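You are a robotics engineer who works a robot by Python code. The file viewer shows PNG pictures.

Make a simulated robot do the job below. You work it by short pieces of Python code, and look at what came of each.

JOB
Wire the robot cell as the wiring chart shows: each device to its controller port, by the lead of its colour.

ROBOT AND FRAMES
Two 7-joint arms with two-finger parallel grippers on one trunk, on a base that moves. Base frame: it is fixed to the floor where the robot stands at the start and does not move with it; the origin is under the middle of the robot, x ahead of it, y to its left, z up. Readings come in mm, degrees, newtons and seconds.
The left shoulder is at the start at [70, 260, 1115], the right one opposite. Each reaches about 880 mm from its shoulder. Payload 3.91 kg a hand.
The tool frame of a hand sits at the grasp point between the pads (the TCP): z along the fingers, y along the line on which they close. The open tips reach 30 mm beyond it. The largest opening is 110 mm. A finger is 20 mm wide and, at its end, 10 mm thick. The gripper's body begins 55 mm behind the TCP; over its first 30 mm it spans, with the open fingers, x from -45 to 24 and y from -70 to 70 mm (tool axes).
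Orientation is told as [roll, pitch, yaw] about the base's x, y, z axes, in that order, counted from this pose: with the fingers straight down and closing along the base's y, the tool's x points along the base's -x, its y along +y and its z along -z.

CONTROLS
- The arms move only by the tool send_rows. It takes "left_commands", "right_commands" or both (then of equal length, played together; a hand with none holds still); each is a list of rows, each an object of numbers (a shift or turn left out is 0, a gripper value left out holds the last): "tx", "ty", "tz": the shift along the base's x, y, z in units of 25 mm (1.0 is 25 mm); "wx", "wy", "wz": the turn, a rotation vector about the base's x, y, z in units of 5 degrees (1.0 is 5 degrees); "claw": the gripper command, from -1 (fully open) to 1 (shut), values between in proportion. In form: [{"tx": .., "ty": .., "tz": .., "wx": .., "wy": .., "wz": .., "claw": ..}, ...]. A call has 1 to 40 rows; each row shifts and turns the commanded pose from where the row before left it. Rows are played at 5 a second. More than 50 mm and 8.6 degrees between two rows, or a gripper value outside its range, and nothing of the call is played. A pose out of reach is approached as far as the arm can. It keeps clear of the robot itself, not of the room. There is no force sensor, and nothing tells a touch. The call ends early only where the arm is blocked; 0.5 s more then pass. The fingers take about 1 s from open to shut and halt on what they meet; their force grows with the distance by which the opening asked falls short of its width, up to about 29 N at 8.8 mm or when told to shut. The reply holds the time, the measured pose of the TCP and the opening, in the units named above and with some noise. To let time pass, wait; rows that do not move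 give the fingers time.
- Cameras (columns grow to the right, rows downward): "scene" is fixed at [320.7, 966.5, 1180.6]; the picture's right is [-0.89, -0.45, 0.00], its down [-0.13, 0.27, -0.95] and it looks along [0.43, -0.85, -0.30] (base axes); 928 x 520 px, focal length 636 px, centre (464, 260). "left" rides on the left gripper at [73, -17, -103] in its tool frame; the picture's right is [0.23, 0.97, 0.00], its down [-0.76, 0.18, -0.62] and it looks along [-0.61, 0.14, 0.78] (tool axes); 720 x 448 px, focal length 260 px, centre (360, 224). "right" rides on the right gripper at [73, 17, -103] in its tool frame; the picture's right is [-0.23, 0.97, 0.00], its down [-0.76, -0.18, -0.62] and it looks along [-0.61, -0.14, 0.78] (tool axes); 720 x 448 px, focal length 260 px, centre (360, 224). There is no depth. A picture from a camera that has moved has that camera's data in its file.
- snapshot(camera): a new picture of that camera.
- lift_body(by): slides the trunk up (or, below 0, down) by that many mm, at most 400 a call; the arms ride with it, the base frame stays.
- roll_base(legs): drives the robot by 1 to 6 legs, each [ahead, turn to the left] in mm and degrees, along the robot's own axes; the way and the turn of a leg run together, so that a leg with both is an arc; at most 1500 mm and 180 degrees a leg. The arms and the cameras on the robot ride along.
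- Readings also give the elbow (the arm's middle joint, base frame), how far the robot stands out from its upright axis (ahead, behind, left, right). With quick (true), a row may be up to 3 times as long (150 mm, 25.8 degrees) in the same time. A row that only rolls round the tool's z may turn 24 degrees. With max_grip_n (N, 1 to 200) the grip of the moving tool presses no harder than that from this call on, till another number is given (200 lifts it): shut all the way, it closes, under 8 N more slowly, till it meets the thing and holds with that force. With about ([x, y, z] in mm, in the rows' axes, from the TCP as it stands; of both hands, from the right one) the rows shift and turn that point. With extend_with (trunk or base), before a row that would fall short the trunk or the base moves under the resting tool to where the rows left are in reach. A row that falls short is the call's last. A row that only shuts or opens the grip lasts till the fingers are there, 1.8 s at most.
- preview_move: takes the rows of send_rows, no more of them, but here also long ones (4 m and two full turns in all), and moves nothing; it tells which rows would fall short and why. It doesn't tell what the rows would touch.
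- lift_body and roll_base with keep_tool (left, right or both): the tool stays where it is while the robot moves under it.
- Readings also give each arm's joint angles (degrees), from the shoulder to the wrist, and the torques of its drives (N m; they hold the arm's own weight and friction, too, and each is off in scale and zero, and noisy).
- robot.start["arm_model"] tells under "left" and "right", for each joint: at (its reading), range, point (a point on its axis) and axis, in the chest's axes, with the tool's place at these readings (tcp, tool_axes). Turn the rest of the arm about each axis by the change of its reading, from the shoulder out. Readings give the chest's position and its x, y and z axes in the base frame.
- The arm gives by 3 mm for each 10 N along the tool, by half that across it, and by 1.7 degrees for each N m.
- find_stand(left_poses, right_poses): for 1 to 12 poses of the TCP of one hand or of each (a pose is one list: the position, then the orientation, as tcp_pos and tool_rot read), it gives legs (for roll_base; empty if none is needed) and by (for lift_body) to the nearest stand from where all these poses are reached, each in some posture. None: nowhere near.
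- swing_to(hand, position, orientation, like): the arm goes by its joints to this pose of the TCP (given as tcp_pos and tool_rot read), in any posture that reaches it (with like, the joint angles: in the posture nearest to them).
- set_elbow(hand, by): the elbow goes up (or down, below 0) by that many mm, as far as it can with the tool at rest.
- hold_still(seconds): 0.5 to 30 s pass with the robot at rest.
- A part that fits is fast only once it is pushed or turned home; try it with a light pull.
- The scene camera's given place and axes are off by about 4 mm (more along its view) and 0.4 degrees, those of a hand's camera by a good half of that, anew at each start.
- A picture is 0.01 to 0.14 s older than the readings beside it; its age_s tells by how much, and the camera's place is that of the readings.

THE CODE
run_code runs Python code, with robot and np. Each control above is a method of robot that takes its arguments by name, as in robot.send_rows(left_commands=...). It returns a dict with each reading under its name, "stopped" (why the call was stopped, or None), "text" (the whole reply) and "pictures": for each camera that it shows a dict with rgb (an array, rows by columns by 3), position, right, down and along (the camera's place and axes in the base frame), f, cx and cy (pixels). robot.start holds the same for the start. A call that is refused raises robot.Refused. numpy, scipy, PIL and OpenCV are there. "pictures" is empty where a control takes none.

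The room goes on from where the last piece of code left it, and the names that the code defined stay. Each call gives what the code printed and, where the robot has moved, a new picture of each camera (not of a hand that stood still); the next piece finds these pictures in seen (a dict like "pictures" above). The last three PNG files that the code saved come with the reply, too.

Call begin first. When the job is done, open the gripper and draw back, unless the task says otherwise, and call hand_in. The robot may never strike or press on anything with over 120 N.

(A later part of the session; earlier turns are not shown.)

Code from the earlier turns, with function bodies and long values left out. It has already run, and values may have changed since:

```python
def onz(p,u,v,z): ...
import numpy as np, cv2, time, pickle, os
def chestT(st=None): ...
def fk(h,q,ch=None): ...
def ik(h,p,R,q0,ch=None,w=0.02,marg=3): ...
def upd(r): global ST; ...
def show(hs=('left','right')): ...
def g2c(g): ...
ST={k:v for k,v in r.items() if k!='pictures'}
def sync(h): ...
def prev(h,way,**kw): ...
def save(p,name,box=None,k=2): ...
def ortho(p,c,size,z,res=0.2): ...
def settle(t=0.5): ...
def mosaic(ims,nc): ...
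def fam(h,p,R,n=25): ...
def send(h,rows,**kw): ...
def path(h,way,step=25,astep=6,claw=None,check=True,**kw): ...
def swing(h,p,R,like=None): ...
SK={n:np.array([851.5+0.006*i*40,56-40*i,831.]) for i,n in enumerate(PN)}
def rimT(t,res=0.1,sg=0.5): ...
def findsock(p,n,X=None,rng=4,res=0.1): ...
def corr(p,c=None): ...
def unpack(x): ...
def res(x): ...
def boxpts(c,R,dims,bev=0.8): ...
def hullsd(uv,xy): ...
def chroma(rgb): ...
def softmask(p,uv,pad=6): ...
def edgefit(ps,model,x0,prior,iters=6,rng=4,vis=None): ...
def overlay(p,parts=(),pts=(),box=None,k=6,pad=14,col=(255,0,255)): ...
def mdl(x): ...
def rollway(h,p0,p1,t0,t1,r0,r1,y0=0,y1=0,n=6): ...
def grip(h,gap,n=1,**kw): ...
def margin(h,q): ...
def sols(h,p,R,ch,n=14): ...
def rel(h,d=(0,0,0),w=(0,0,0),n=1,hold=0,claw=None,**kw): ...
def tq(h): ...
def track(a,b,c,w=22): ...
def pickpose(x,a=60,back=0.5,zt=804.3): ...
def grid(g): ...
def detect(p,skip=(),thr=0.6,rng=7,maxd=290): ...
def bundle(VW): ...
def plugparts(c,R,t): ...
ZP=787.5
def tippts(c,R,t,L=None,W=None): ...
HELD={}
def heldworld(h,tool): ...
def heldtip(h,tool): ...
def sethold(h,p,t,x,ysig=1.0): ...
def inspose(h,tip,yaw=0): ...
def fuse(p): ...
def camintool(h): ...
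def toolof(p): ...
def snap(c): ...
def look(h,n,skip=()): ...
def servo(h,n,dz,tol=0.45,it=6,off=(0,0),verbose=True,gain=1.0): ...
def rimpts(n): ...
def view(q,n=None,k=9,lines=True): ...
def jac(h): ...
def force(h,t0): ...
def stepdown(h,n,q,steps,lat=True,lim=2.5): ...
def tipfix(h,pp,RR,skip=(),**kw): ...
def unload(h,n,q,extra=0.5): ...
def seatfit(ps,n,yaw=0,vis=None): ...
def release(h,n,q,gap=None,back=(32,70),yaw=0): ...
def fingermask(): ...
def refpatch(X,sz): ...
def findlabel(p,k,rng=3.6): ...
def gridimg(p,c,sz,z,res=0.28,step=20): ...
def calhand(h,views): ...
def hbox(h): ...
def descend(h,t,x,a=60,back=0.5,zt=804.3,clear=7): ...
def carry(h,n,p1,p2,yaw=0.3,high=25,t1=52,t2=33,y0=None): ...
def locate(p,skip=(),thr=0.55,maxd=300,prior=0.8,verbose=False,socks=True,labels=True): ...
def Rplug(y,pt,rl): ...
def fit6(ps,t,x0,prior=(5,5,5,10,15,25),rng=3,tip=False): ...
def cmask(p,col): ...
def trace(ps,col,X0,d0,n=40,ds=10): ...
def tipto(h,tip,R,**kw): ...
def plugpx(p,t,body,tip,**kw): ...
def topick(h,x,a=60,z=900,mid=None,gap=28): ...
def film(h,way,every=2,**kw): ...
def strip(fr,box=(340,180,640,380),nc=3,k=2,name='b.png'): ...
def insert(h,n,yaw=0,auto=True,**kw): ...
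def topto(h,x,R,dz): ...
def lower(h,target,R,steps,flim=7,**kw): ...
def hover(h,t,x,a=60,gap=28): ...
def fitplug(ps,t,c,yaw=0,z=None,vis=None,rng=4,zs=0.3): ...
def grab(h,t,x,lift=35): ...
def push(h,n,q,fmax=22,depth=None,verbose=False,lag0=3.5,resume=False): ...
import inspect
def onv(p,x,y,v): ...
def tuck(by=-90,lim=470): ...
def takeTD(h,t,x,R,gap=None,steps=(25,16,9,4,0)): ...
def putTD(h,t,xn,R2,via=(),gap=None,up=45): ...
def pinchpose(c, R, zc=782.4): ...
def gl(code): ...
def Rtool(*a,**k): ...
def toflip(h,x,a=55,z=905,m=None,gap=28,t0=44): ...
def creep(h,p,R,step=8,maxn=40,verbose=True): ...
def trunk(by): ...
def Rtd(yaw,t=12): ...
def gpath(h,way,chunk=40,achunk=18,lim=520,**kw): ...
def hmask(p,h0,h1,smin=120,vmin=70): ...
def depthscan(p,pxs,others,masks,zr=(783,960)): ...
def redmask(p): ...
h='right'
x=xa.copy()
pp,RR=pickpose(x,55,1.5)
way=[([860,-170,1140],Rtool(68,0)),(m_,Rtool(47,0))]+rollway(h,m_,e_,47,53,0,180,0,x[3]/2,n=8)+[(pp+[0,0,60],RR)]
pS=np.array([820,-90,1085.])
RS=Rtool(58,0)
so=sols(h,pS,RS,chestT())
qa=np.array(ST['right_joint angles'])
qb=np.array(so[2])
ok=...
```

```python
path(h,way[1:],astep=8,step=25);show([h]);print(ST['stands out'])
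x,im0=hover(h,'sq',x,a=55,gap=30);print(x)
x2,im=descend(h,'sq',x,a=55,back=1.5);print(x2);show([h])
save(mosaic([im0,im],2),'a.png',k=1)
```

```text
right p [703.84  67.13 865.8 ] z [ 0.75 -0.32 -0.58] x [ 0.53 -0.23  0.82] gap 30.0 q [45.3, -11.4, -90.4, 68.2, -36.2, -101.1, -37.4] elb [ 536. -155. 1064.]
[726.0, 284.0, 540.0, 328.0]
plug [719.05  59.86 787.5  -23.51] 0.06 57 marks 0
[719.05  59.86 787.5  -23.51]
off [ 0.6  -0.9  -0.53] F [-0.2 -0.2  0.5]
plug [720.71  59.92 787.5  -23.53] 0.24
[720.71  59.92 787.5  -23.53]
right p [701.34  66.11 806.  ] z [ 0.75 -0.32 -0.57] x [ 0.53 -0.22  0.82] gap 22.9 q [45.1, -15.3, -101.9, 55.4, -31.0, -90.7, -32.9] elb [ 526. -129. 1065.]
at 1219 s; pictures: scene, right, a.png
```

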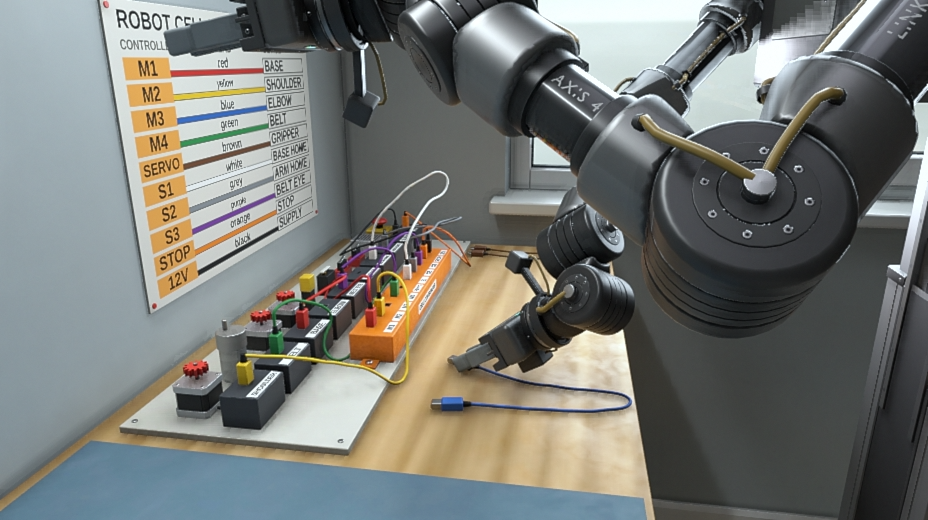

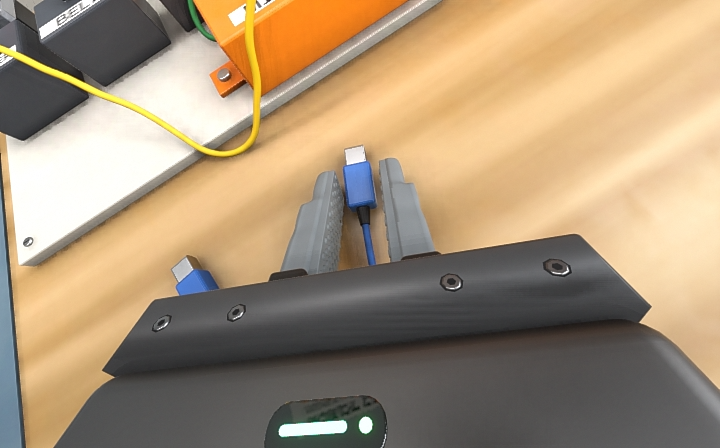

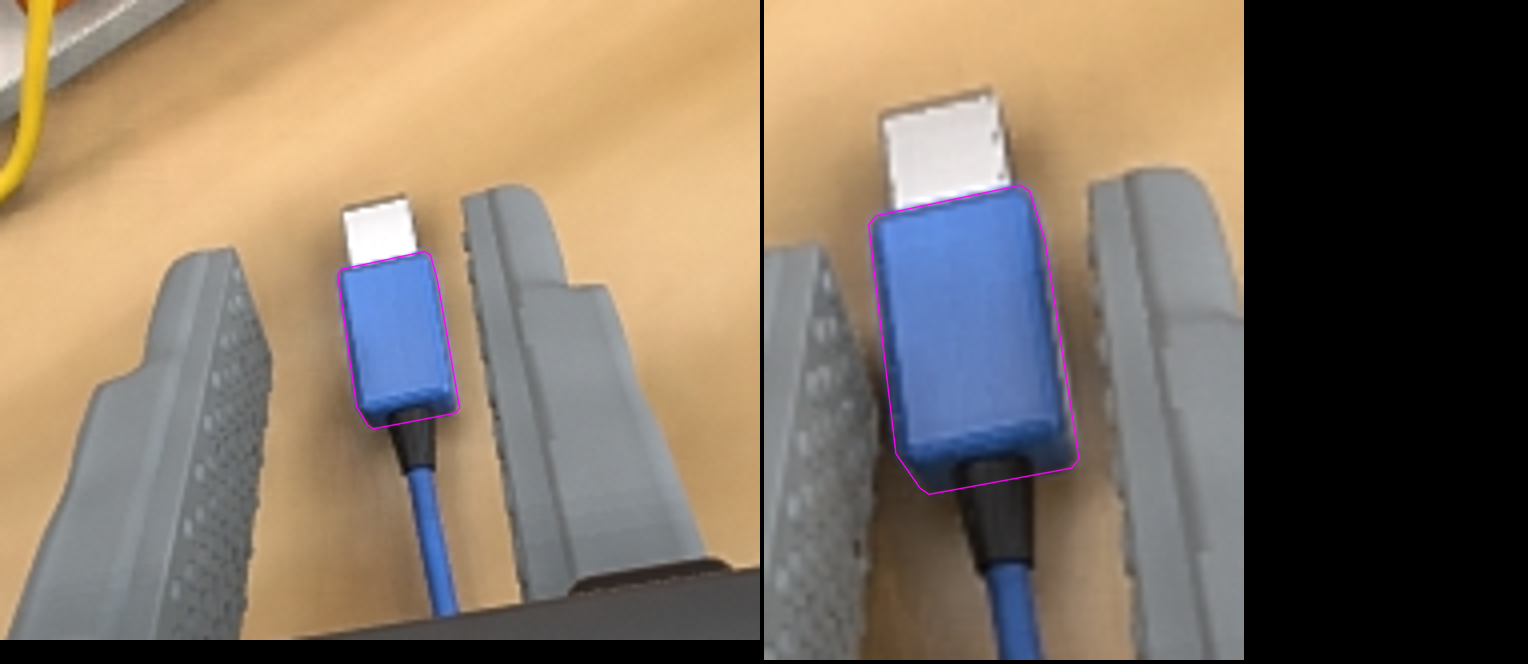

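```python
ims=grab(h,'sq',x2)
n='M3'
pi,Ri=inspose(h,SK[n]+[0,0,25],0.3);print(pi,SK[n])
p1_=np.array([700,15,895.]);p2_=np.array([735,-40,925.])
way=[(p1_,Rtool(55,-6,True))]+rollway(h,p1_,p2_,55,38,180,0,-6,0)+[([790,-36,928],Ri),(pi+[0,-2,20],Ri),(pi,Ri)]
print(prev(h,way,astep=8,step=20))
fr=film(h,way,every=2,astep=8,step=20);show([h])
strip(fr,box=(320,200,660,430),nc=3,k=1.8)
```

```text
gap 15.2 hold (array([0.02, 0.13]), 0.3945992413104299, 48) [-2.79 -0.07 27.48] marks 0
gap 15.2
[835.33 -26.67 901.43] [853.47 -26.65 830.4 ]
every row is in reach
right p [833.33 -26.07 900.7 ] z [ 0.58  0.   -0.82] x [-0.82  0.   -0.58] gap 15.2 q [31.9, -1.0, -46.2, 78.7, 13.3, -76.7, 33.2] elb [ 495. -232. 1015.]
at 1231 s; pictures: scene, right, b.png
```

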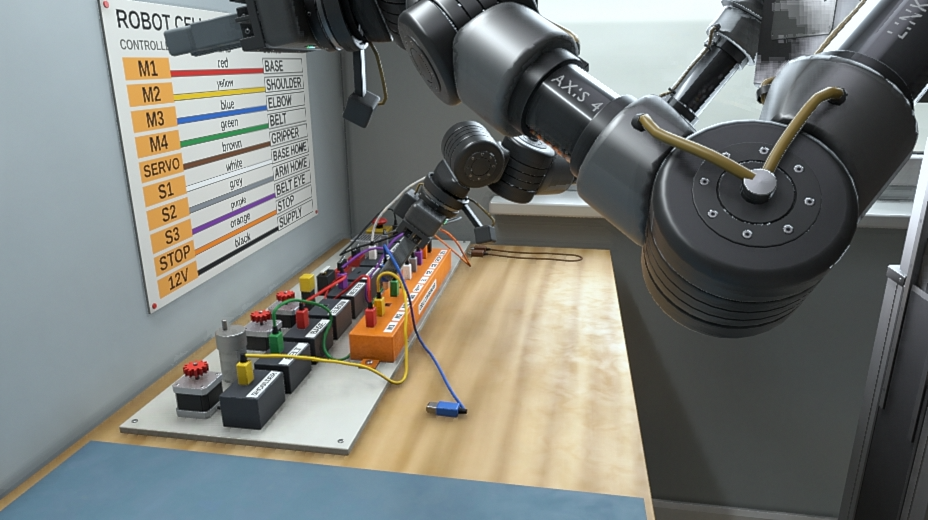

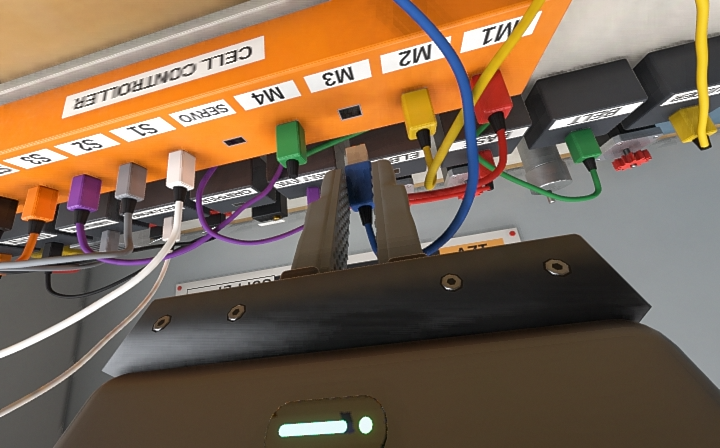

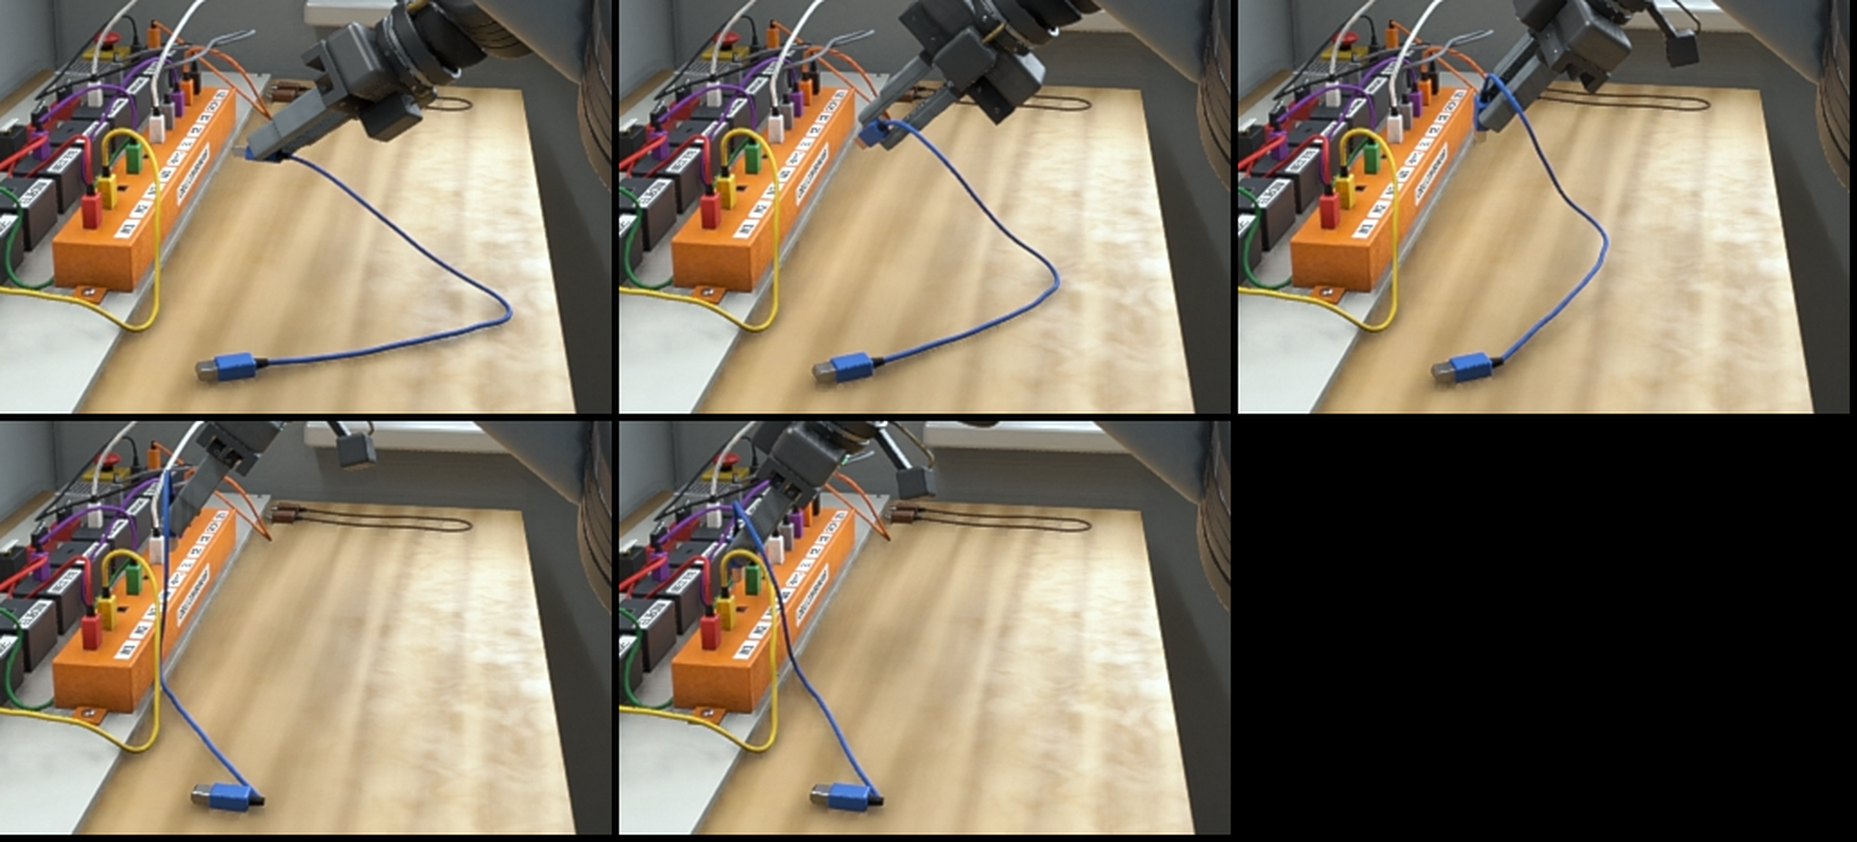

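```python
q,state=insert(h,n);print(state);show([h])
```

```text
above [ 0.02 -0.15  3.56] 14
1.6/-0N 0.2/0N -1.0/0N -1.7/1N -2.6/5N -3.6/5N -5.9/3N -6.5/4N -7.2/7N -7.8/9N -11.4/7N -12.3/8N -12.4/9N
home [ -0.05   0.34 -12.43] marks 15 F [-3.7  0.2 -9. ]
unloaded [ -0.19   0.32 -12.5 ] [1.6 0.6 1. ]
gap under body [0.12 0.23 0.15] 0.18245676036350475 13
home
right p [774.89 -27.96 946.7 ] z [ 0.58  0.01 -0.81] x [-0.81 -0.   -0.58] gap 25.0 q [32.2, 5.2, -56.2, 96.9, 20.1, -90.6, 36.4] elb [ 492. -271. 1013.]
at 1244 s; pictures: scene, right, a.png
```

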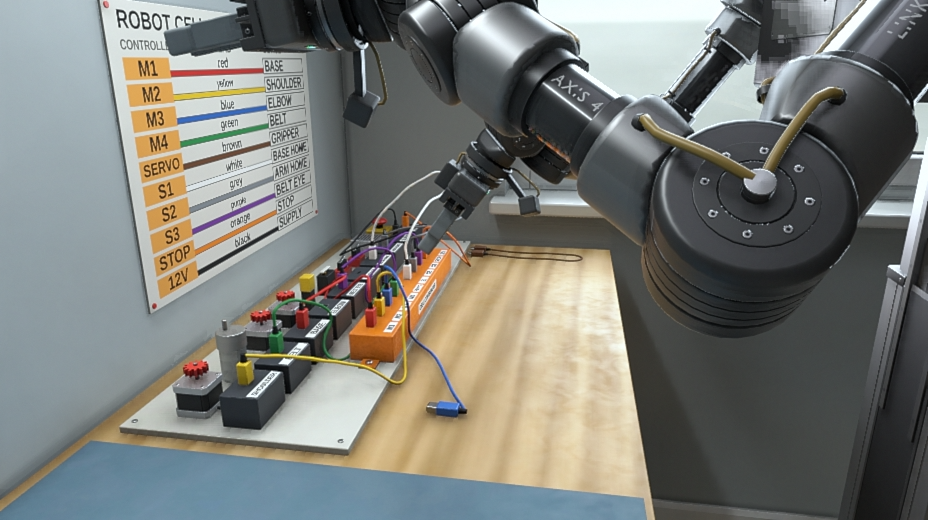

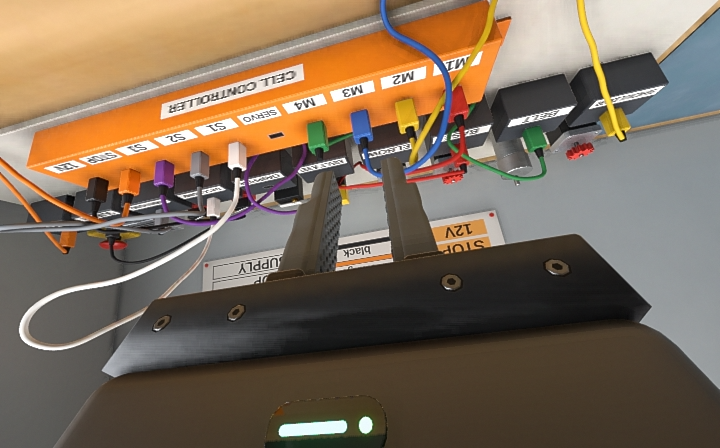

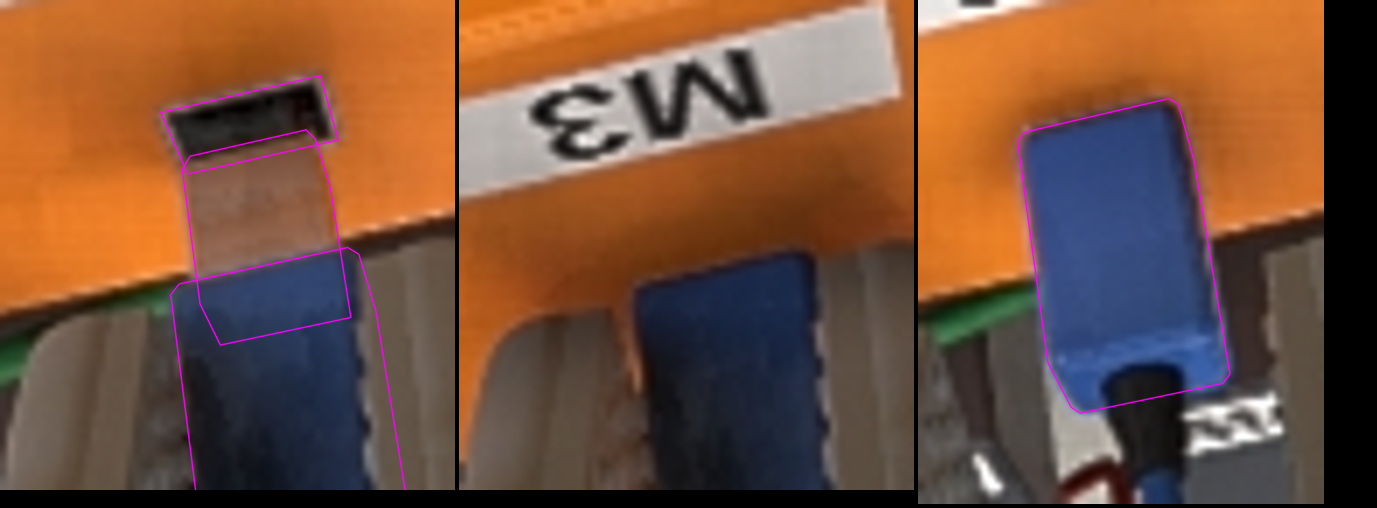

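```python
s=snap('scene');c=onz(s,447,409,ZP);c2=onz(s,427,408,ZP);yw=np.degrees(np.arctan2(*(c2-c)[[1,0]]));print(c,yw)
m_=np.array([745,-20,965.]);e_=np.array([715,70,925.])
w0=[(m_,Rtool(45,0))]+rollway(h,m_,e_,45,53,0,180,0,10)
for y_ in (0,8,16):
    x=np.array([718,175,787.5,y_]);pp,RR=pickpose(x,55,1.5)
    print(y_,prev(h,w0+[(pp+[0,0,60],RR),(pp,RR)],astep=8)[:300])
```

```text
[722.45 178.84 787.5 ] 4.567842340257718
0 right hand would fall short: row 31, 33, 34 (row 31: the arm would meet the robot's body; short by 12.0 mm and 1.0 degrees; the last pose is in reach with the trunk moved by -100.0 mm; with extend_with the robot looks for a place from which the rows are in reach)
8 right hand would fall short: row 34 (row 34: the arm would meet the robot's body; short by 10.0 mm and 0.0 degrees; the last pose is in reach with the trunk moved by -50.0 mm; with extend_with the robot looks for a place from which the rows are in reach)
16 every row is in reach
at 1244 s; pictures: scene
```

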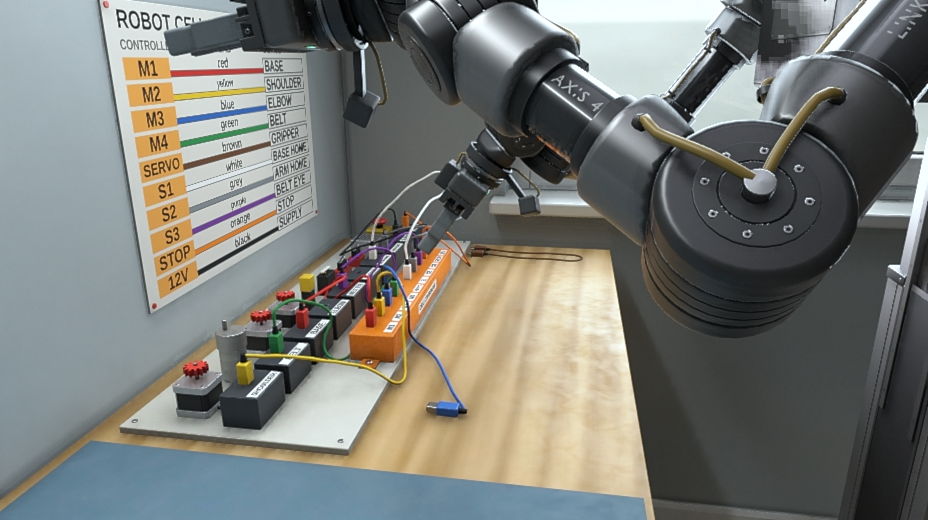

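```python
path(h,[([765,-25,1020],Rtool(46,0))],step=20)
trunk(-70);show();print(ST['stands out'],ST['chest position'])
w0=[(m_,Rtool(45,0))]+rollway(h,m_,e_,45,53,0,180,0,10)
for y_ in (0,8):
    x=np.array([720,177,787.5,y_]);pp,RR=pickpose(x,55,1.5)
    print(y_,prev(h,w0+[(pp+[0,0,60],RR),(pp,RR)],astep=8)[:300])
```

```text
left p [ 899.67  299.87 1129.3 ] z [ 0.98 -0.   -0.18] x [-0.18  0.   -0.98] gap 21.0 q [37.3, 34.1, -26.3, 110.2, -8.1, -57.5, 48.7] elb [ 493.  458. 1016.]
right p [765.3  -25.48 950.5 ] z [ 0.72  0.01 -0.7 ] x [-0.7   0.   -0.72] gap 25.0 q [44.3, 11.8, -71.6, 107.9, 22.4, -96.5, 49.9] elb [ 549. -309.  993.]
[725.0, 284.0, 542.0, 374.0] [197.0, 60.1, 1255.5]
0 every row is in reach
8 every row is in reach
at 1247 s; pictures: scene, right, left
```

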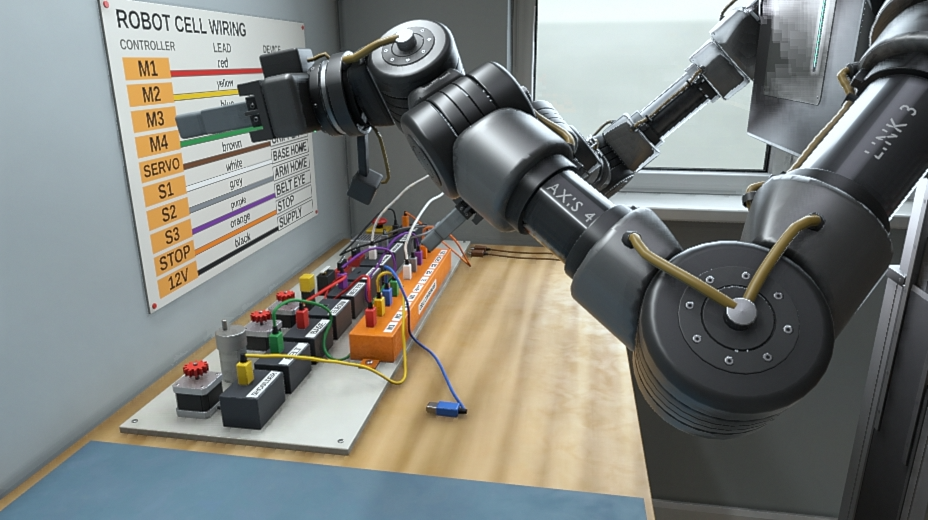

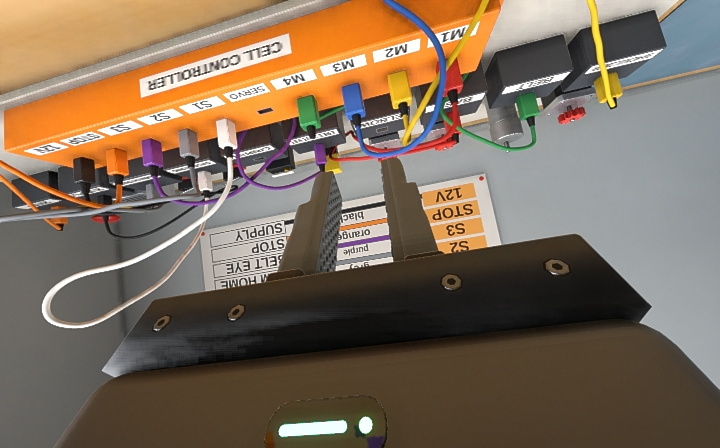

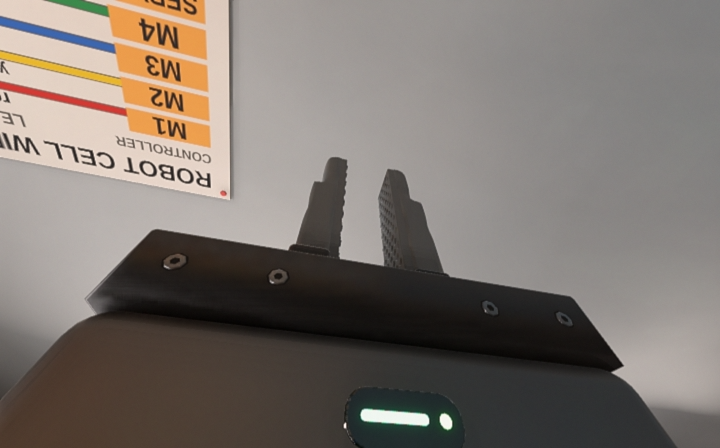

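```python
x=np.array([720,177,787.5,4.]);pp,RR=pickpose(x,55,1.5)
path(h,w0+[(pp+[0,0,60],RR)],astep=8,claw=g2c(30));show([h]);print(ST['stands out'])
p1=locate(snap(h),verbose=True);save(overlay(p1,box=(220,100,540,300),k=4),'a.png',k=1)
```

```text
right p [699.61 176.63 863.5 ] z [ 0.82  0.06 -0.57] x [0.57 0.04 0.82] gap 29.8 q [55.1, -15.7, -96.4, 75.6, -34.4, -87.4, -51.7] elb [ 569. -125. 1046.]
[725.0, 284.0, 542.0, 330.0]
1 marks [ 0.03  0.36 -0.16  0.01  0.    0.01] res 0.006482400562703106
at 1253 s; pictures: scene, right, a.png
```

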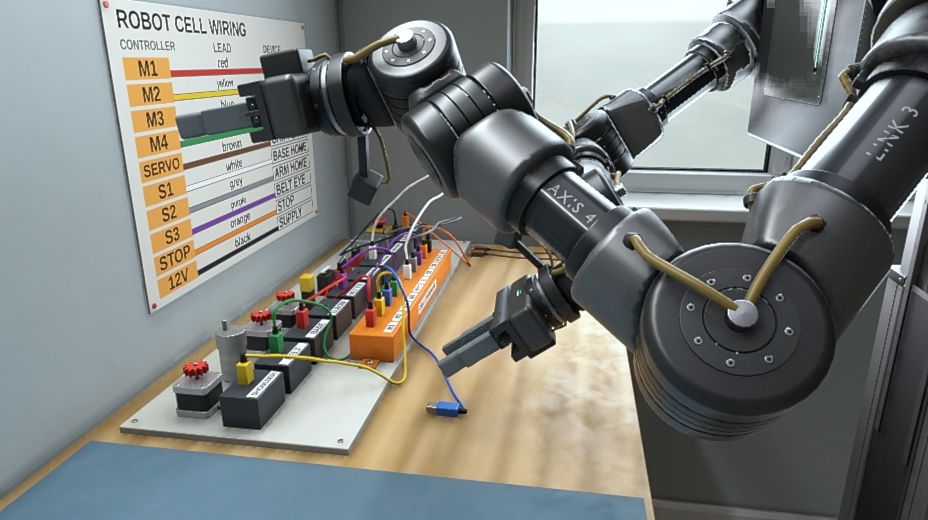

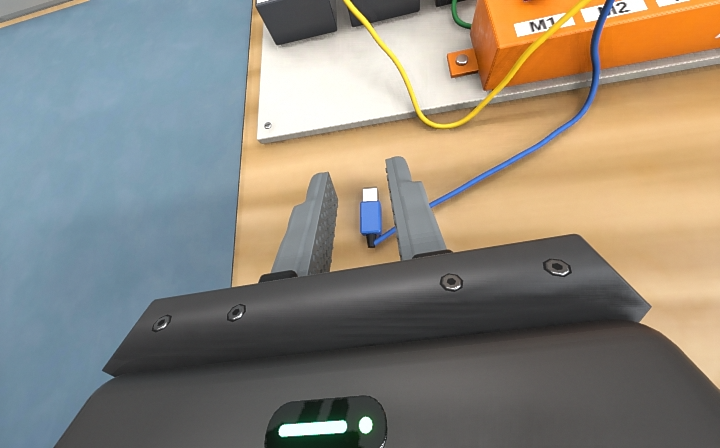

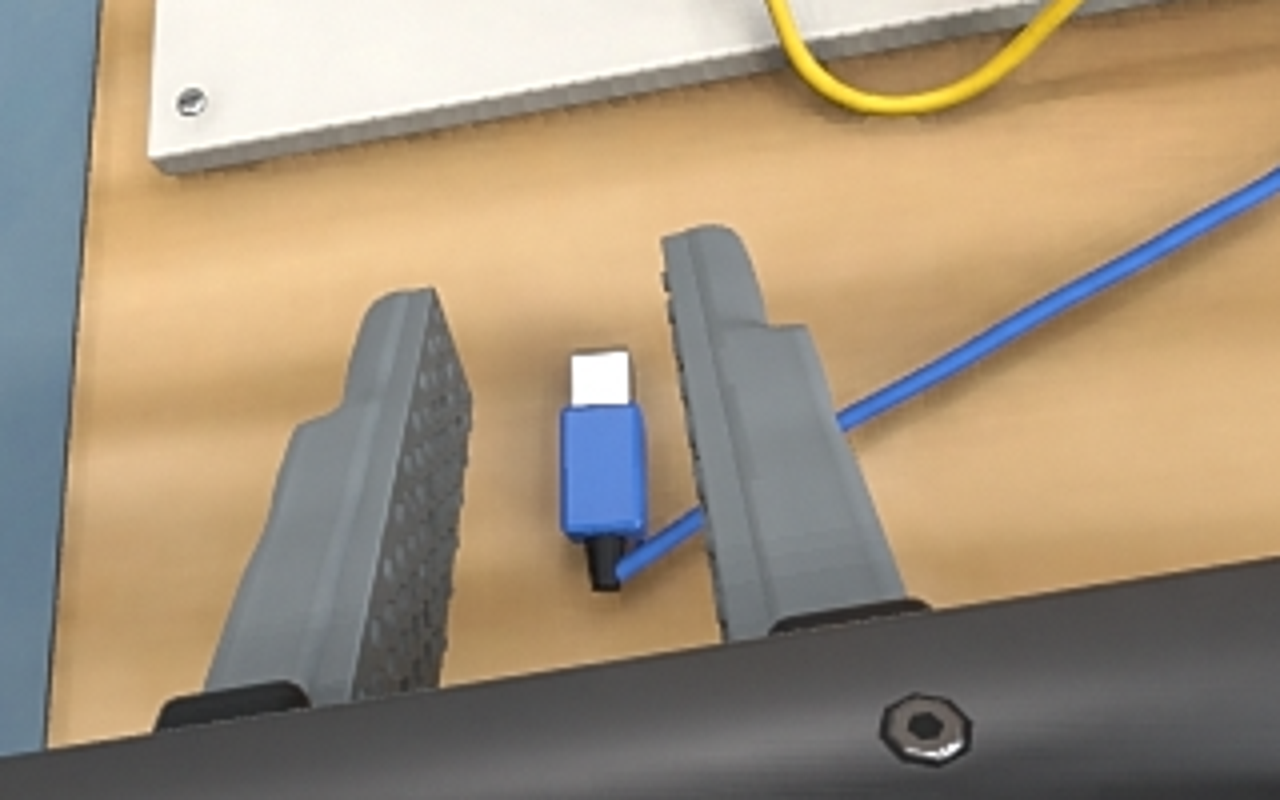

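```python
x,e,m=plugpx(p1,'sq',(371,217),(370,189));print(x,e)
x,im0=hover(h,'sq',x,a=55,gap=30);print(x)
x2,im=descend(h,'sq',x,a=55,back=1.0);print(x2);show([h])
save(mosaic([im0,im],2),'a.png',k=1)
```

```text
[720.52 181.47 787.5   -2.59] 0.07309085095050355
right hand would fall short: row 3 (row 3: the arm would meet the robot's body; short by 9.0 mm and 2.0 degrees; the last pose is in reach with the trunk moved by -50.0 mm; with extend_with the robot looks for a place from which the rows are in reach)
Traceback (most recent call last):
  File "code224", line 3, in <module>
    x,im0=hover(h,'sq',x,a=55,gap=30);print(x)
          ~~~~~^^^^^^^^^^^^^^^^^^^^^^
RuntimeError: preview
at 1253 s; pictures: scene
```

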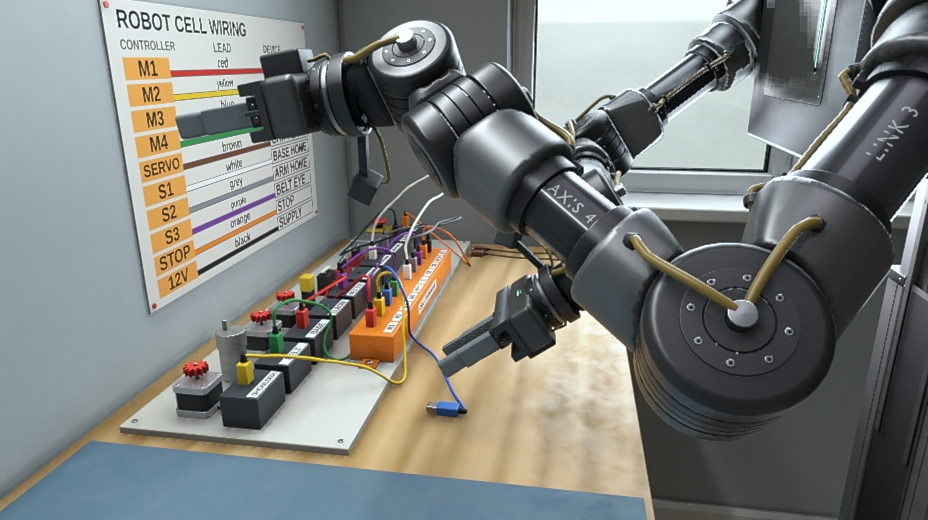

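```python
upd(robot.set_elbow(hand='right',by=60));sync(h);show([h])
pp,RR=pickpose(x,55,1.0)
r=prev(h,[(pp+[0,0,40],RR),(pp,RR)],step=10);print(r)
if not r.startswith('every'):
    rel(h,(0,0,30),n=2);trunk(-35);show([h]);print(prev(h,[(pp+[0,0,40],RR),(pp,RR)],step=10))
```

```text
right p [699.64 176.72 863.9 ] z [ 0.82  0.07 -0.57] x [0.57 0.04 0.82] gap 29.8 q [59.3, -20.7, -98.1, 70.1, -60.6, -82.5, -23.9] elb [ 568.  -95. 1072.]
right hand would fall short: row 4, 5, 6 (row 4: the arm would meet the robot's body; short by 10.0 mm and 0.0 degrees; the last pose is in reach with the trunk moved by -50.0 mm; with extend_with the robot looks for a place from which the rows are in reach)
right p [699.73 174.61 859.9 ] z [ 0.82  0.06 -0.57] x [0.57 0.04 0.82] gap 29.8 q [56.3, -19.0, -88.3, 74.1, -64.3, -89.0, -29.6] elb [ 566. -107. 1032.]
every row is in reach
at 1256 s; pictures: scene, right, left
```

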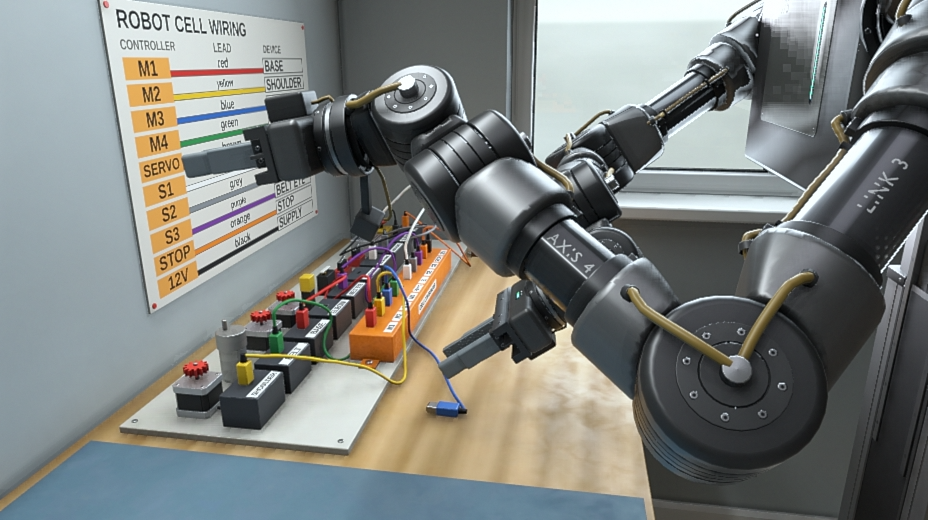

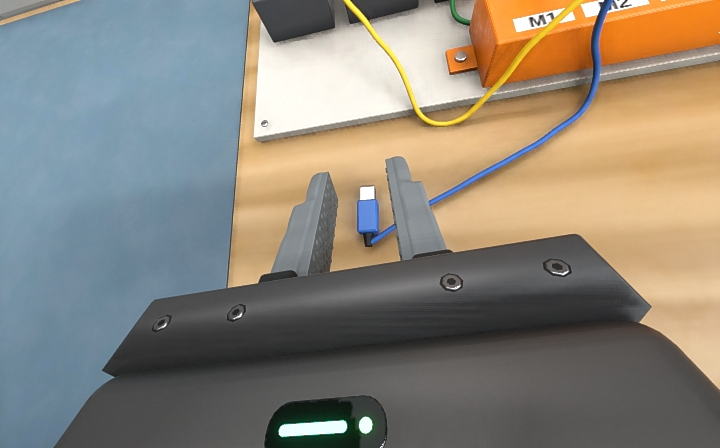

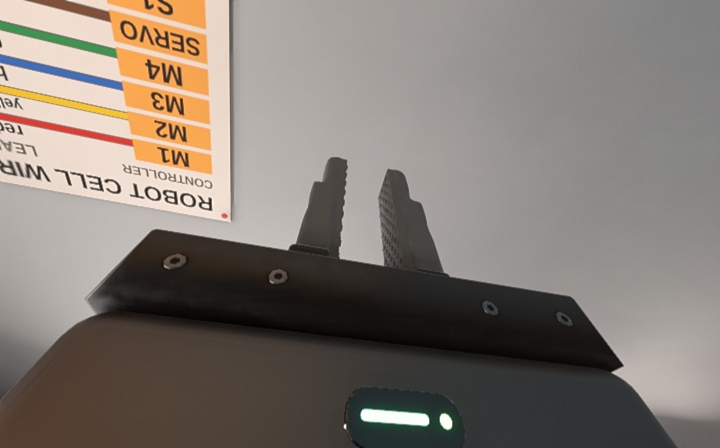

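```python
x,im0=hover(h,'sq',x,a=55,gap=30);print(x)
x2,im=descend(h,'sq',x,a=55,back=1.0);print(x2);show([h])
save(mosaic([im0,im],2),'a.png',k=1)
```

```text
plug [719.4  181.94 787.5   -3.01] 0.07 57 marks 0
[719.4  181.94 787.5   -3.01]
["right hand out of reach, approached as far as the arm can: row 1 (row 1: the arm would meet the robot's body; short by 4.0 mm and 0.0 degrees)", "right joints allow a turn about the tool's z of: [40.0, 0.0]"]
right p [698.43 182.42 812.8 ] z [ 0.82 -0.04 -0.57] x [ 0.57 -0.04  0.82] gap 22.5 q [52.0, -18.8, -98.5, 68.6, -18.9, -89.8, -61.0] elb [ 552. -110. 1000.]
Traceback (most recent call last):
  File "code226", line 3, in <module>
    x2,im=descend(h,'sq',x,a=55,back=1.0);print(x2);show([h])
          ~~~~~~~^^^^^^^^^^^^^^^^^^^^^^^^
  File "code46", line 7, in tipfix
    rel(h,d,w,n=max(1,int(np.ceil(np.linalg.norm(d)/7))),hold=1,**kw);return d
    ~~~^^^^^^^^^^^^^^^^^^^^^^^^^^^^^^^^^^^^^^^^^^^^^^^^^^^^^^^^^^^^^^
RuntimeError: stopped
at 1261 s; pictures: scene, right
```

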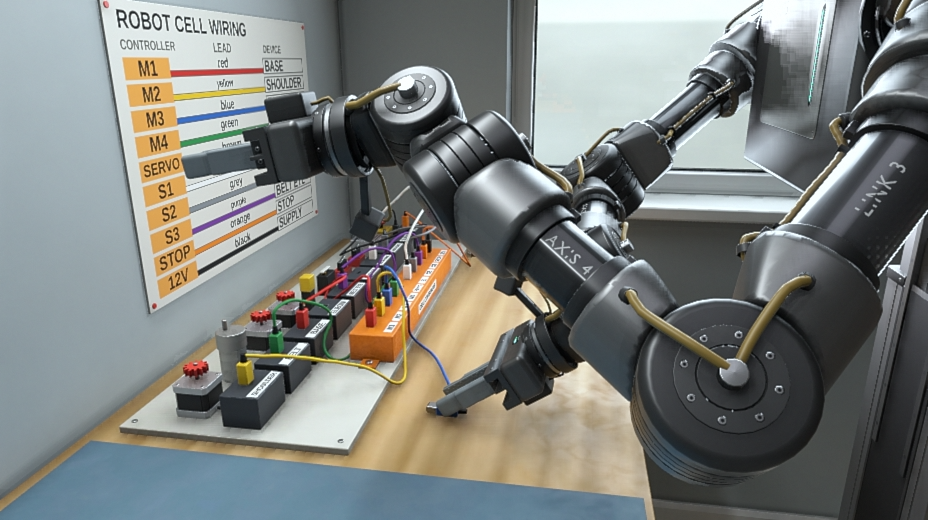

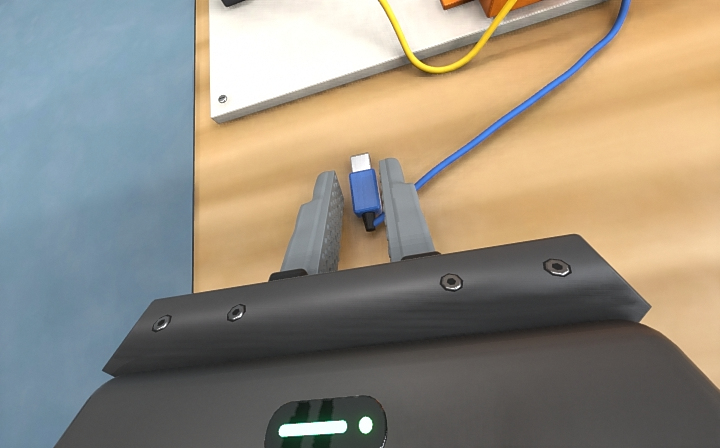

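```python
sync(h);tq0=tq(h)
pp,RR=pickpose(x,55,1.0)
z_=toolof(locate(snap(h)))[0][2];print(z_,pp)
trunk(-(z_-pp[2]-2.5));pc=locate(snap(h));z_=toolof(pc)[0][2];print(toolof(pc)[0],force(h,tq0))
if z_-pp[2]>0.8:
    trunk(-(z_-pp[2]));pc=locate(snap(h));print(toolof(pc)[0],force(h,tq0))
x2,e,n_,m=fitplug([pc],'sq',x[:2],x[3],rng=3);x2,e,n_,m=fitplug([pc],'sq',x2[:2],x2[3],rng=2);print(x2,e)
save(overlay(pc,m,box=(320,130,400,240),k=6),'a.png',k=1)
```

```text
812.8229870481454 [699.59 182.98 806.04]
[700.48 183.67 807.43] [1.01 0.64 1.06]
[699.85 183.36 805.76] [1.3  1.22 0.61]
[718.01 181.49 787.5   -2.24] 0.18690398888140566
at 1262 s; pictures: scene, right, left, a.png
```

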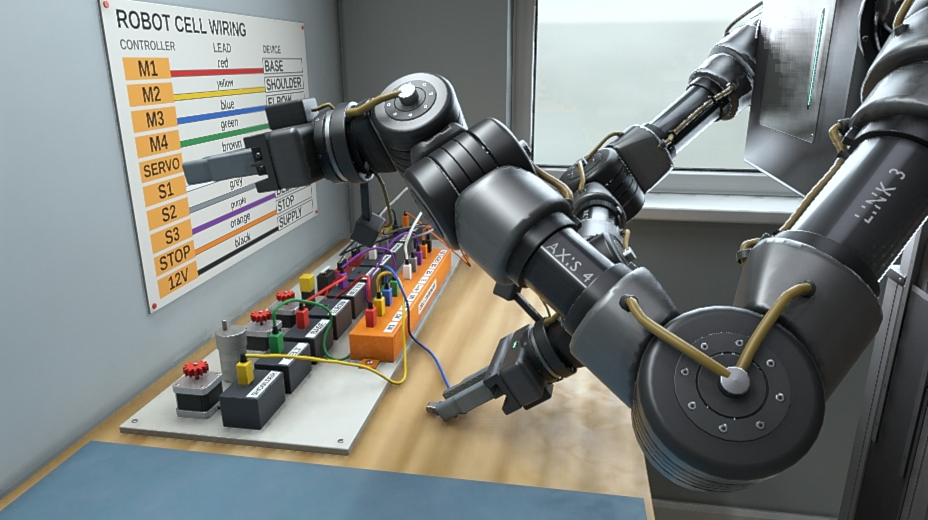

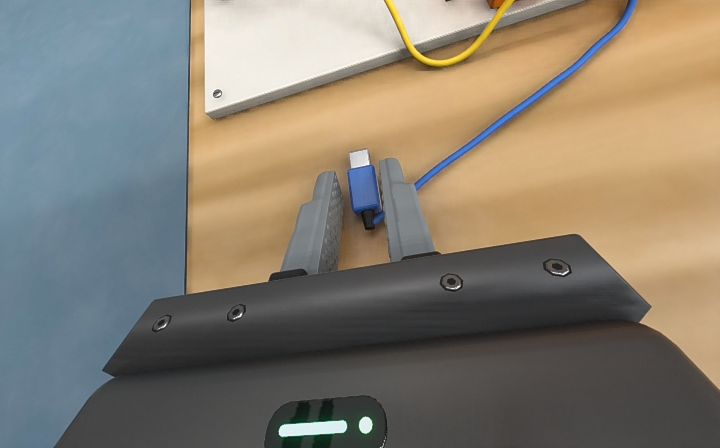

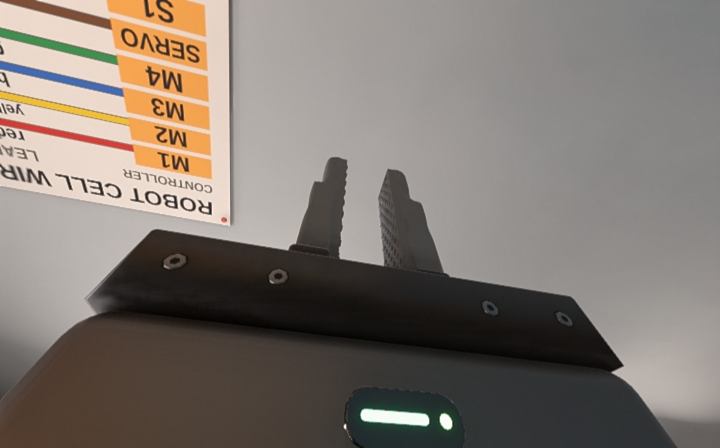

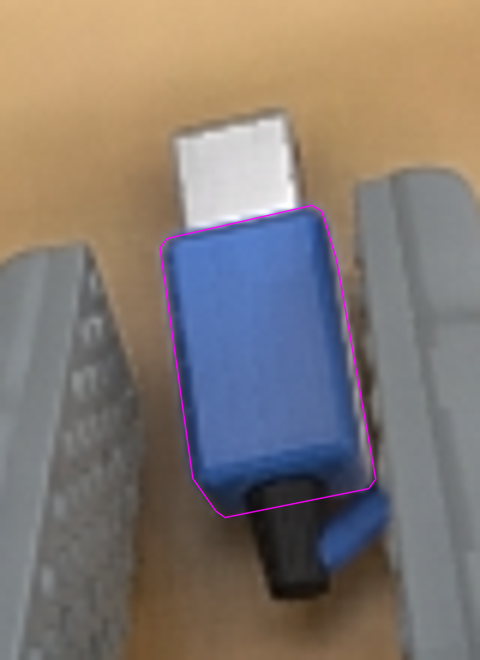

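```python
rel(h,(-2.5,-1.2,0.2),hold=1)
pc=locate(snap(h));x2,e,n_,m=fitplug([pc],'sq',x2[:2],x2[3],rng=3);x2,e,n_,m=fitplug([pc],'sq',x2[:2],x2[3],rng=2);print(x2,e,toolof(pc)[0])
i0=overlay(pc,m,box=(320,130,400,240),k=6)
ims=grab(h,'sq',x2);print(HELD[h]['c'],HELD[h]['c']@np.array([.574,0,.819])+12.5-30.3)
save(mosaic([i0]+list(ims),3),'a.png',k=1)
```

```text
[719.37 181.34 787.5   -1.85] 0.14794225578964706 [698.12 181.77 806.32]
gap 14.9 hold (array([-0.51, -0.18]), 0.35755789820909983, 47) [-3.46 -0.38 27.54] marks 0
gap 14.9
[-3.46 -0.38 27.54] 2.771059895540521
at 1265 s; pictures: scene, right, a.png
```

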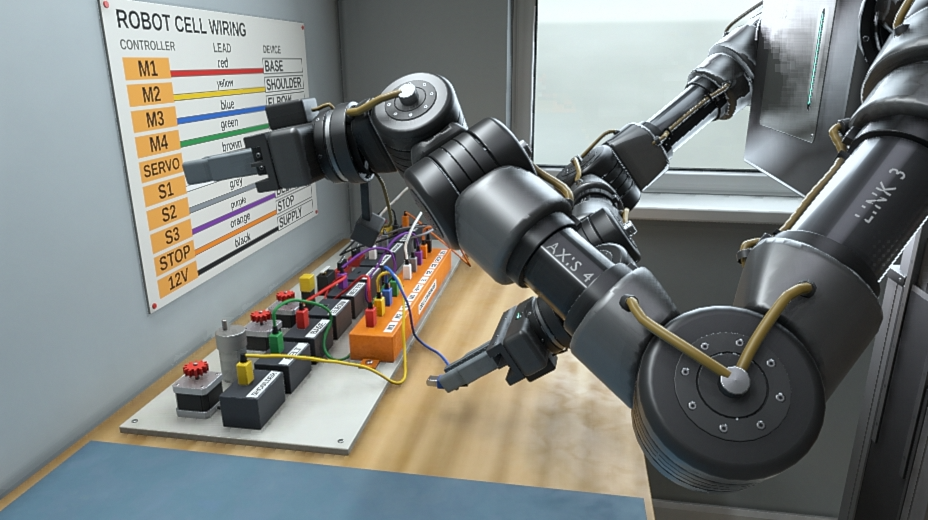

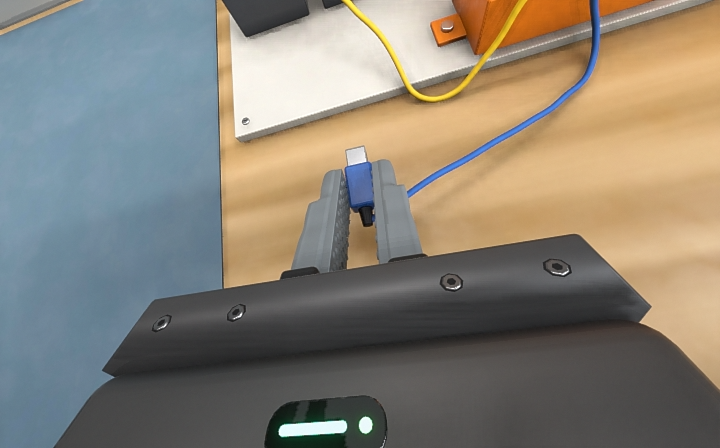

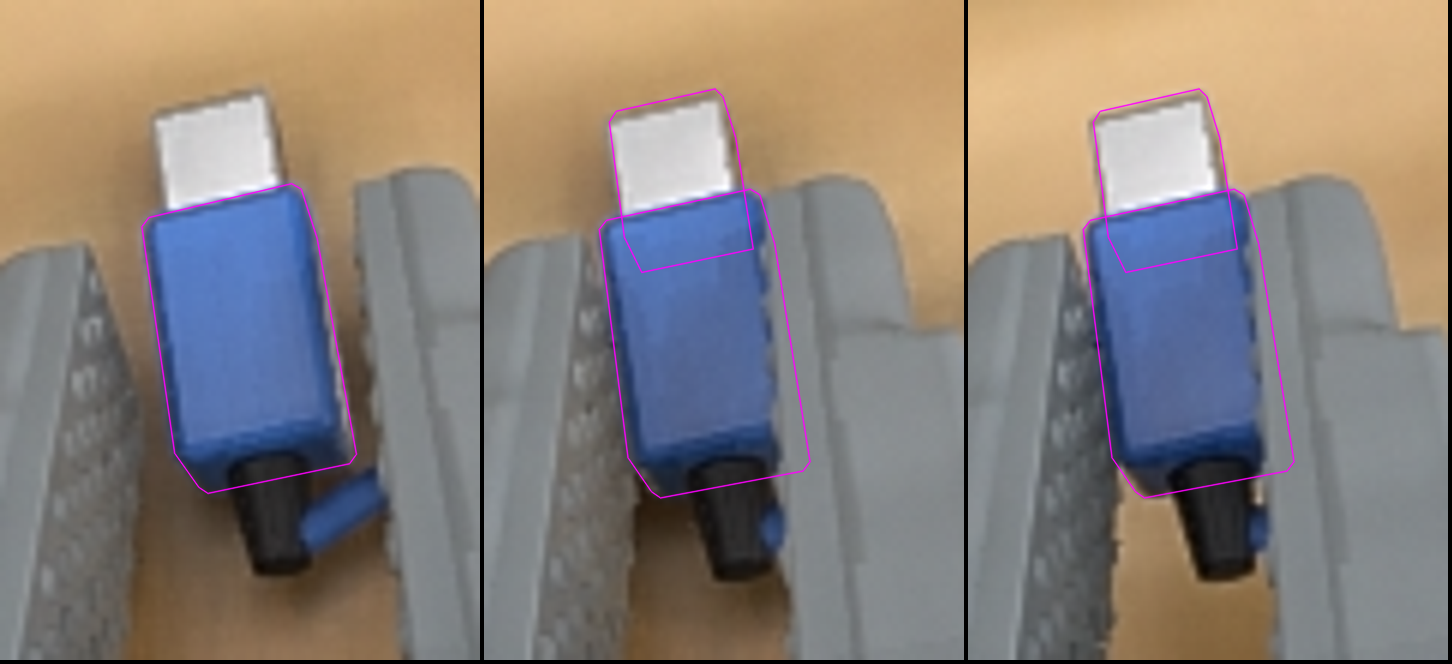

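```python
trunk(70)
n='ELBOW'
pi,Ri=inspose(h,SK[n]+[0,0,25],0.3);print(pi,SK[n])
p1_=np.array([705,30,965.]);p2_=np.array([755,-50,975.])
way=[([700,120,940],Rtool(55,0,True)),(p1_,Rtool(55,0,True))]+rollway(h,p1_,p2_,55,41,180,0,0,0)
print(prev(h,way+[([850,-30,970],Rtool(37,0)),(pi+[0,0,45],Ri),(pi,Ri),(pi-[0,0,40],Ri)],astep=8,step=20))
fr=film(h,way,every=2,astep=8,step=20);show([h]);print(ST['stands out'])
strip(fr,box=(300,180,600,420),nc=4,k=1.5)
```

```text
[926.73  -5.87 901.18] [945.35  -6.15 830.39]
every row is in reach
right p [755.49 -49.68 974.8 ] z [ 0.66 -0.   -0.75] x [-0.75 -0.   -0.66] gap 14.9 q [43.9, 13.6, -73.1, 110.3, 38.6, -100.4, 35.1] elb [ 541. -320. 1024.]
[726.0, 284.0, 542.0, 386.0]
at 1275 s; pictures: scene, right, left, b.png
```

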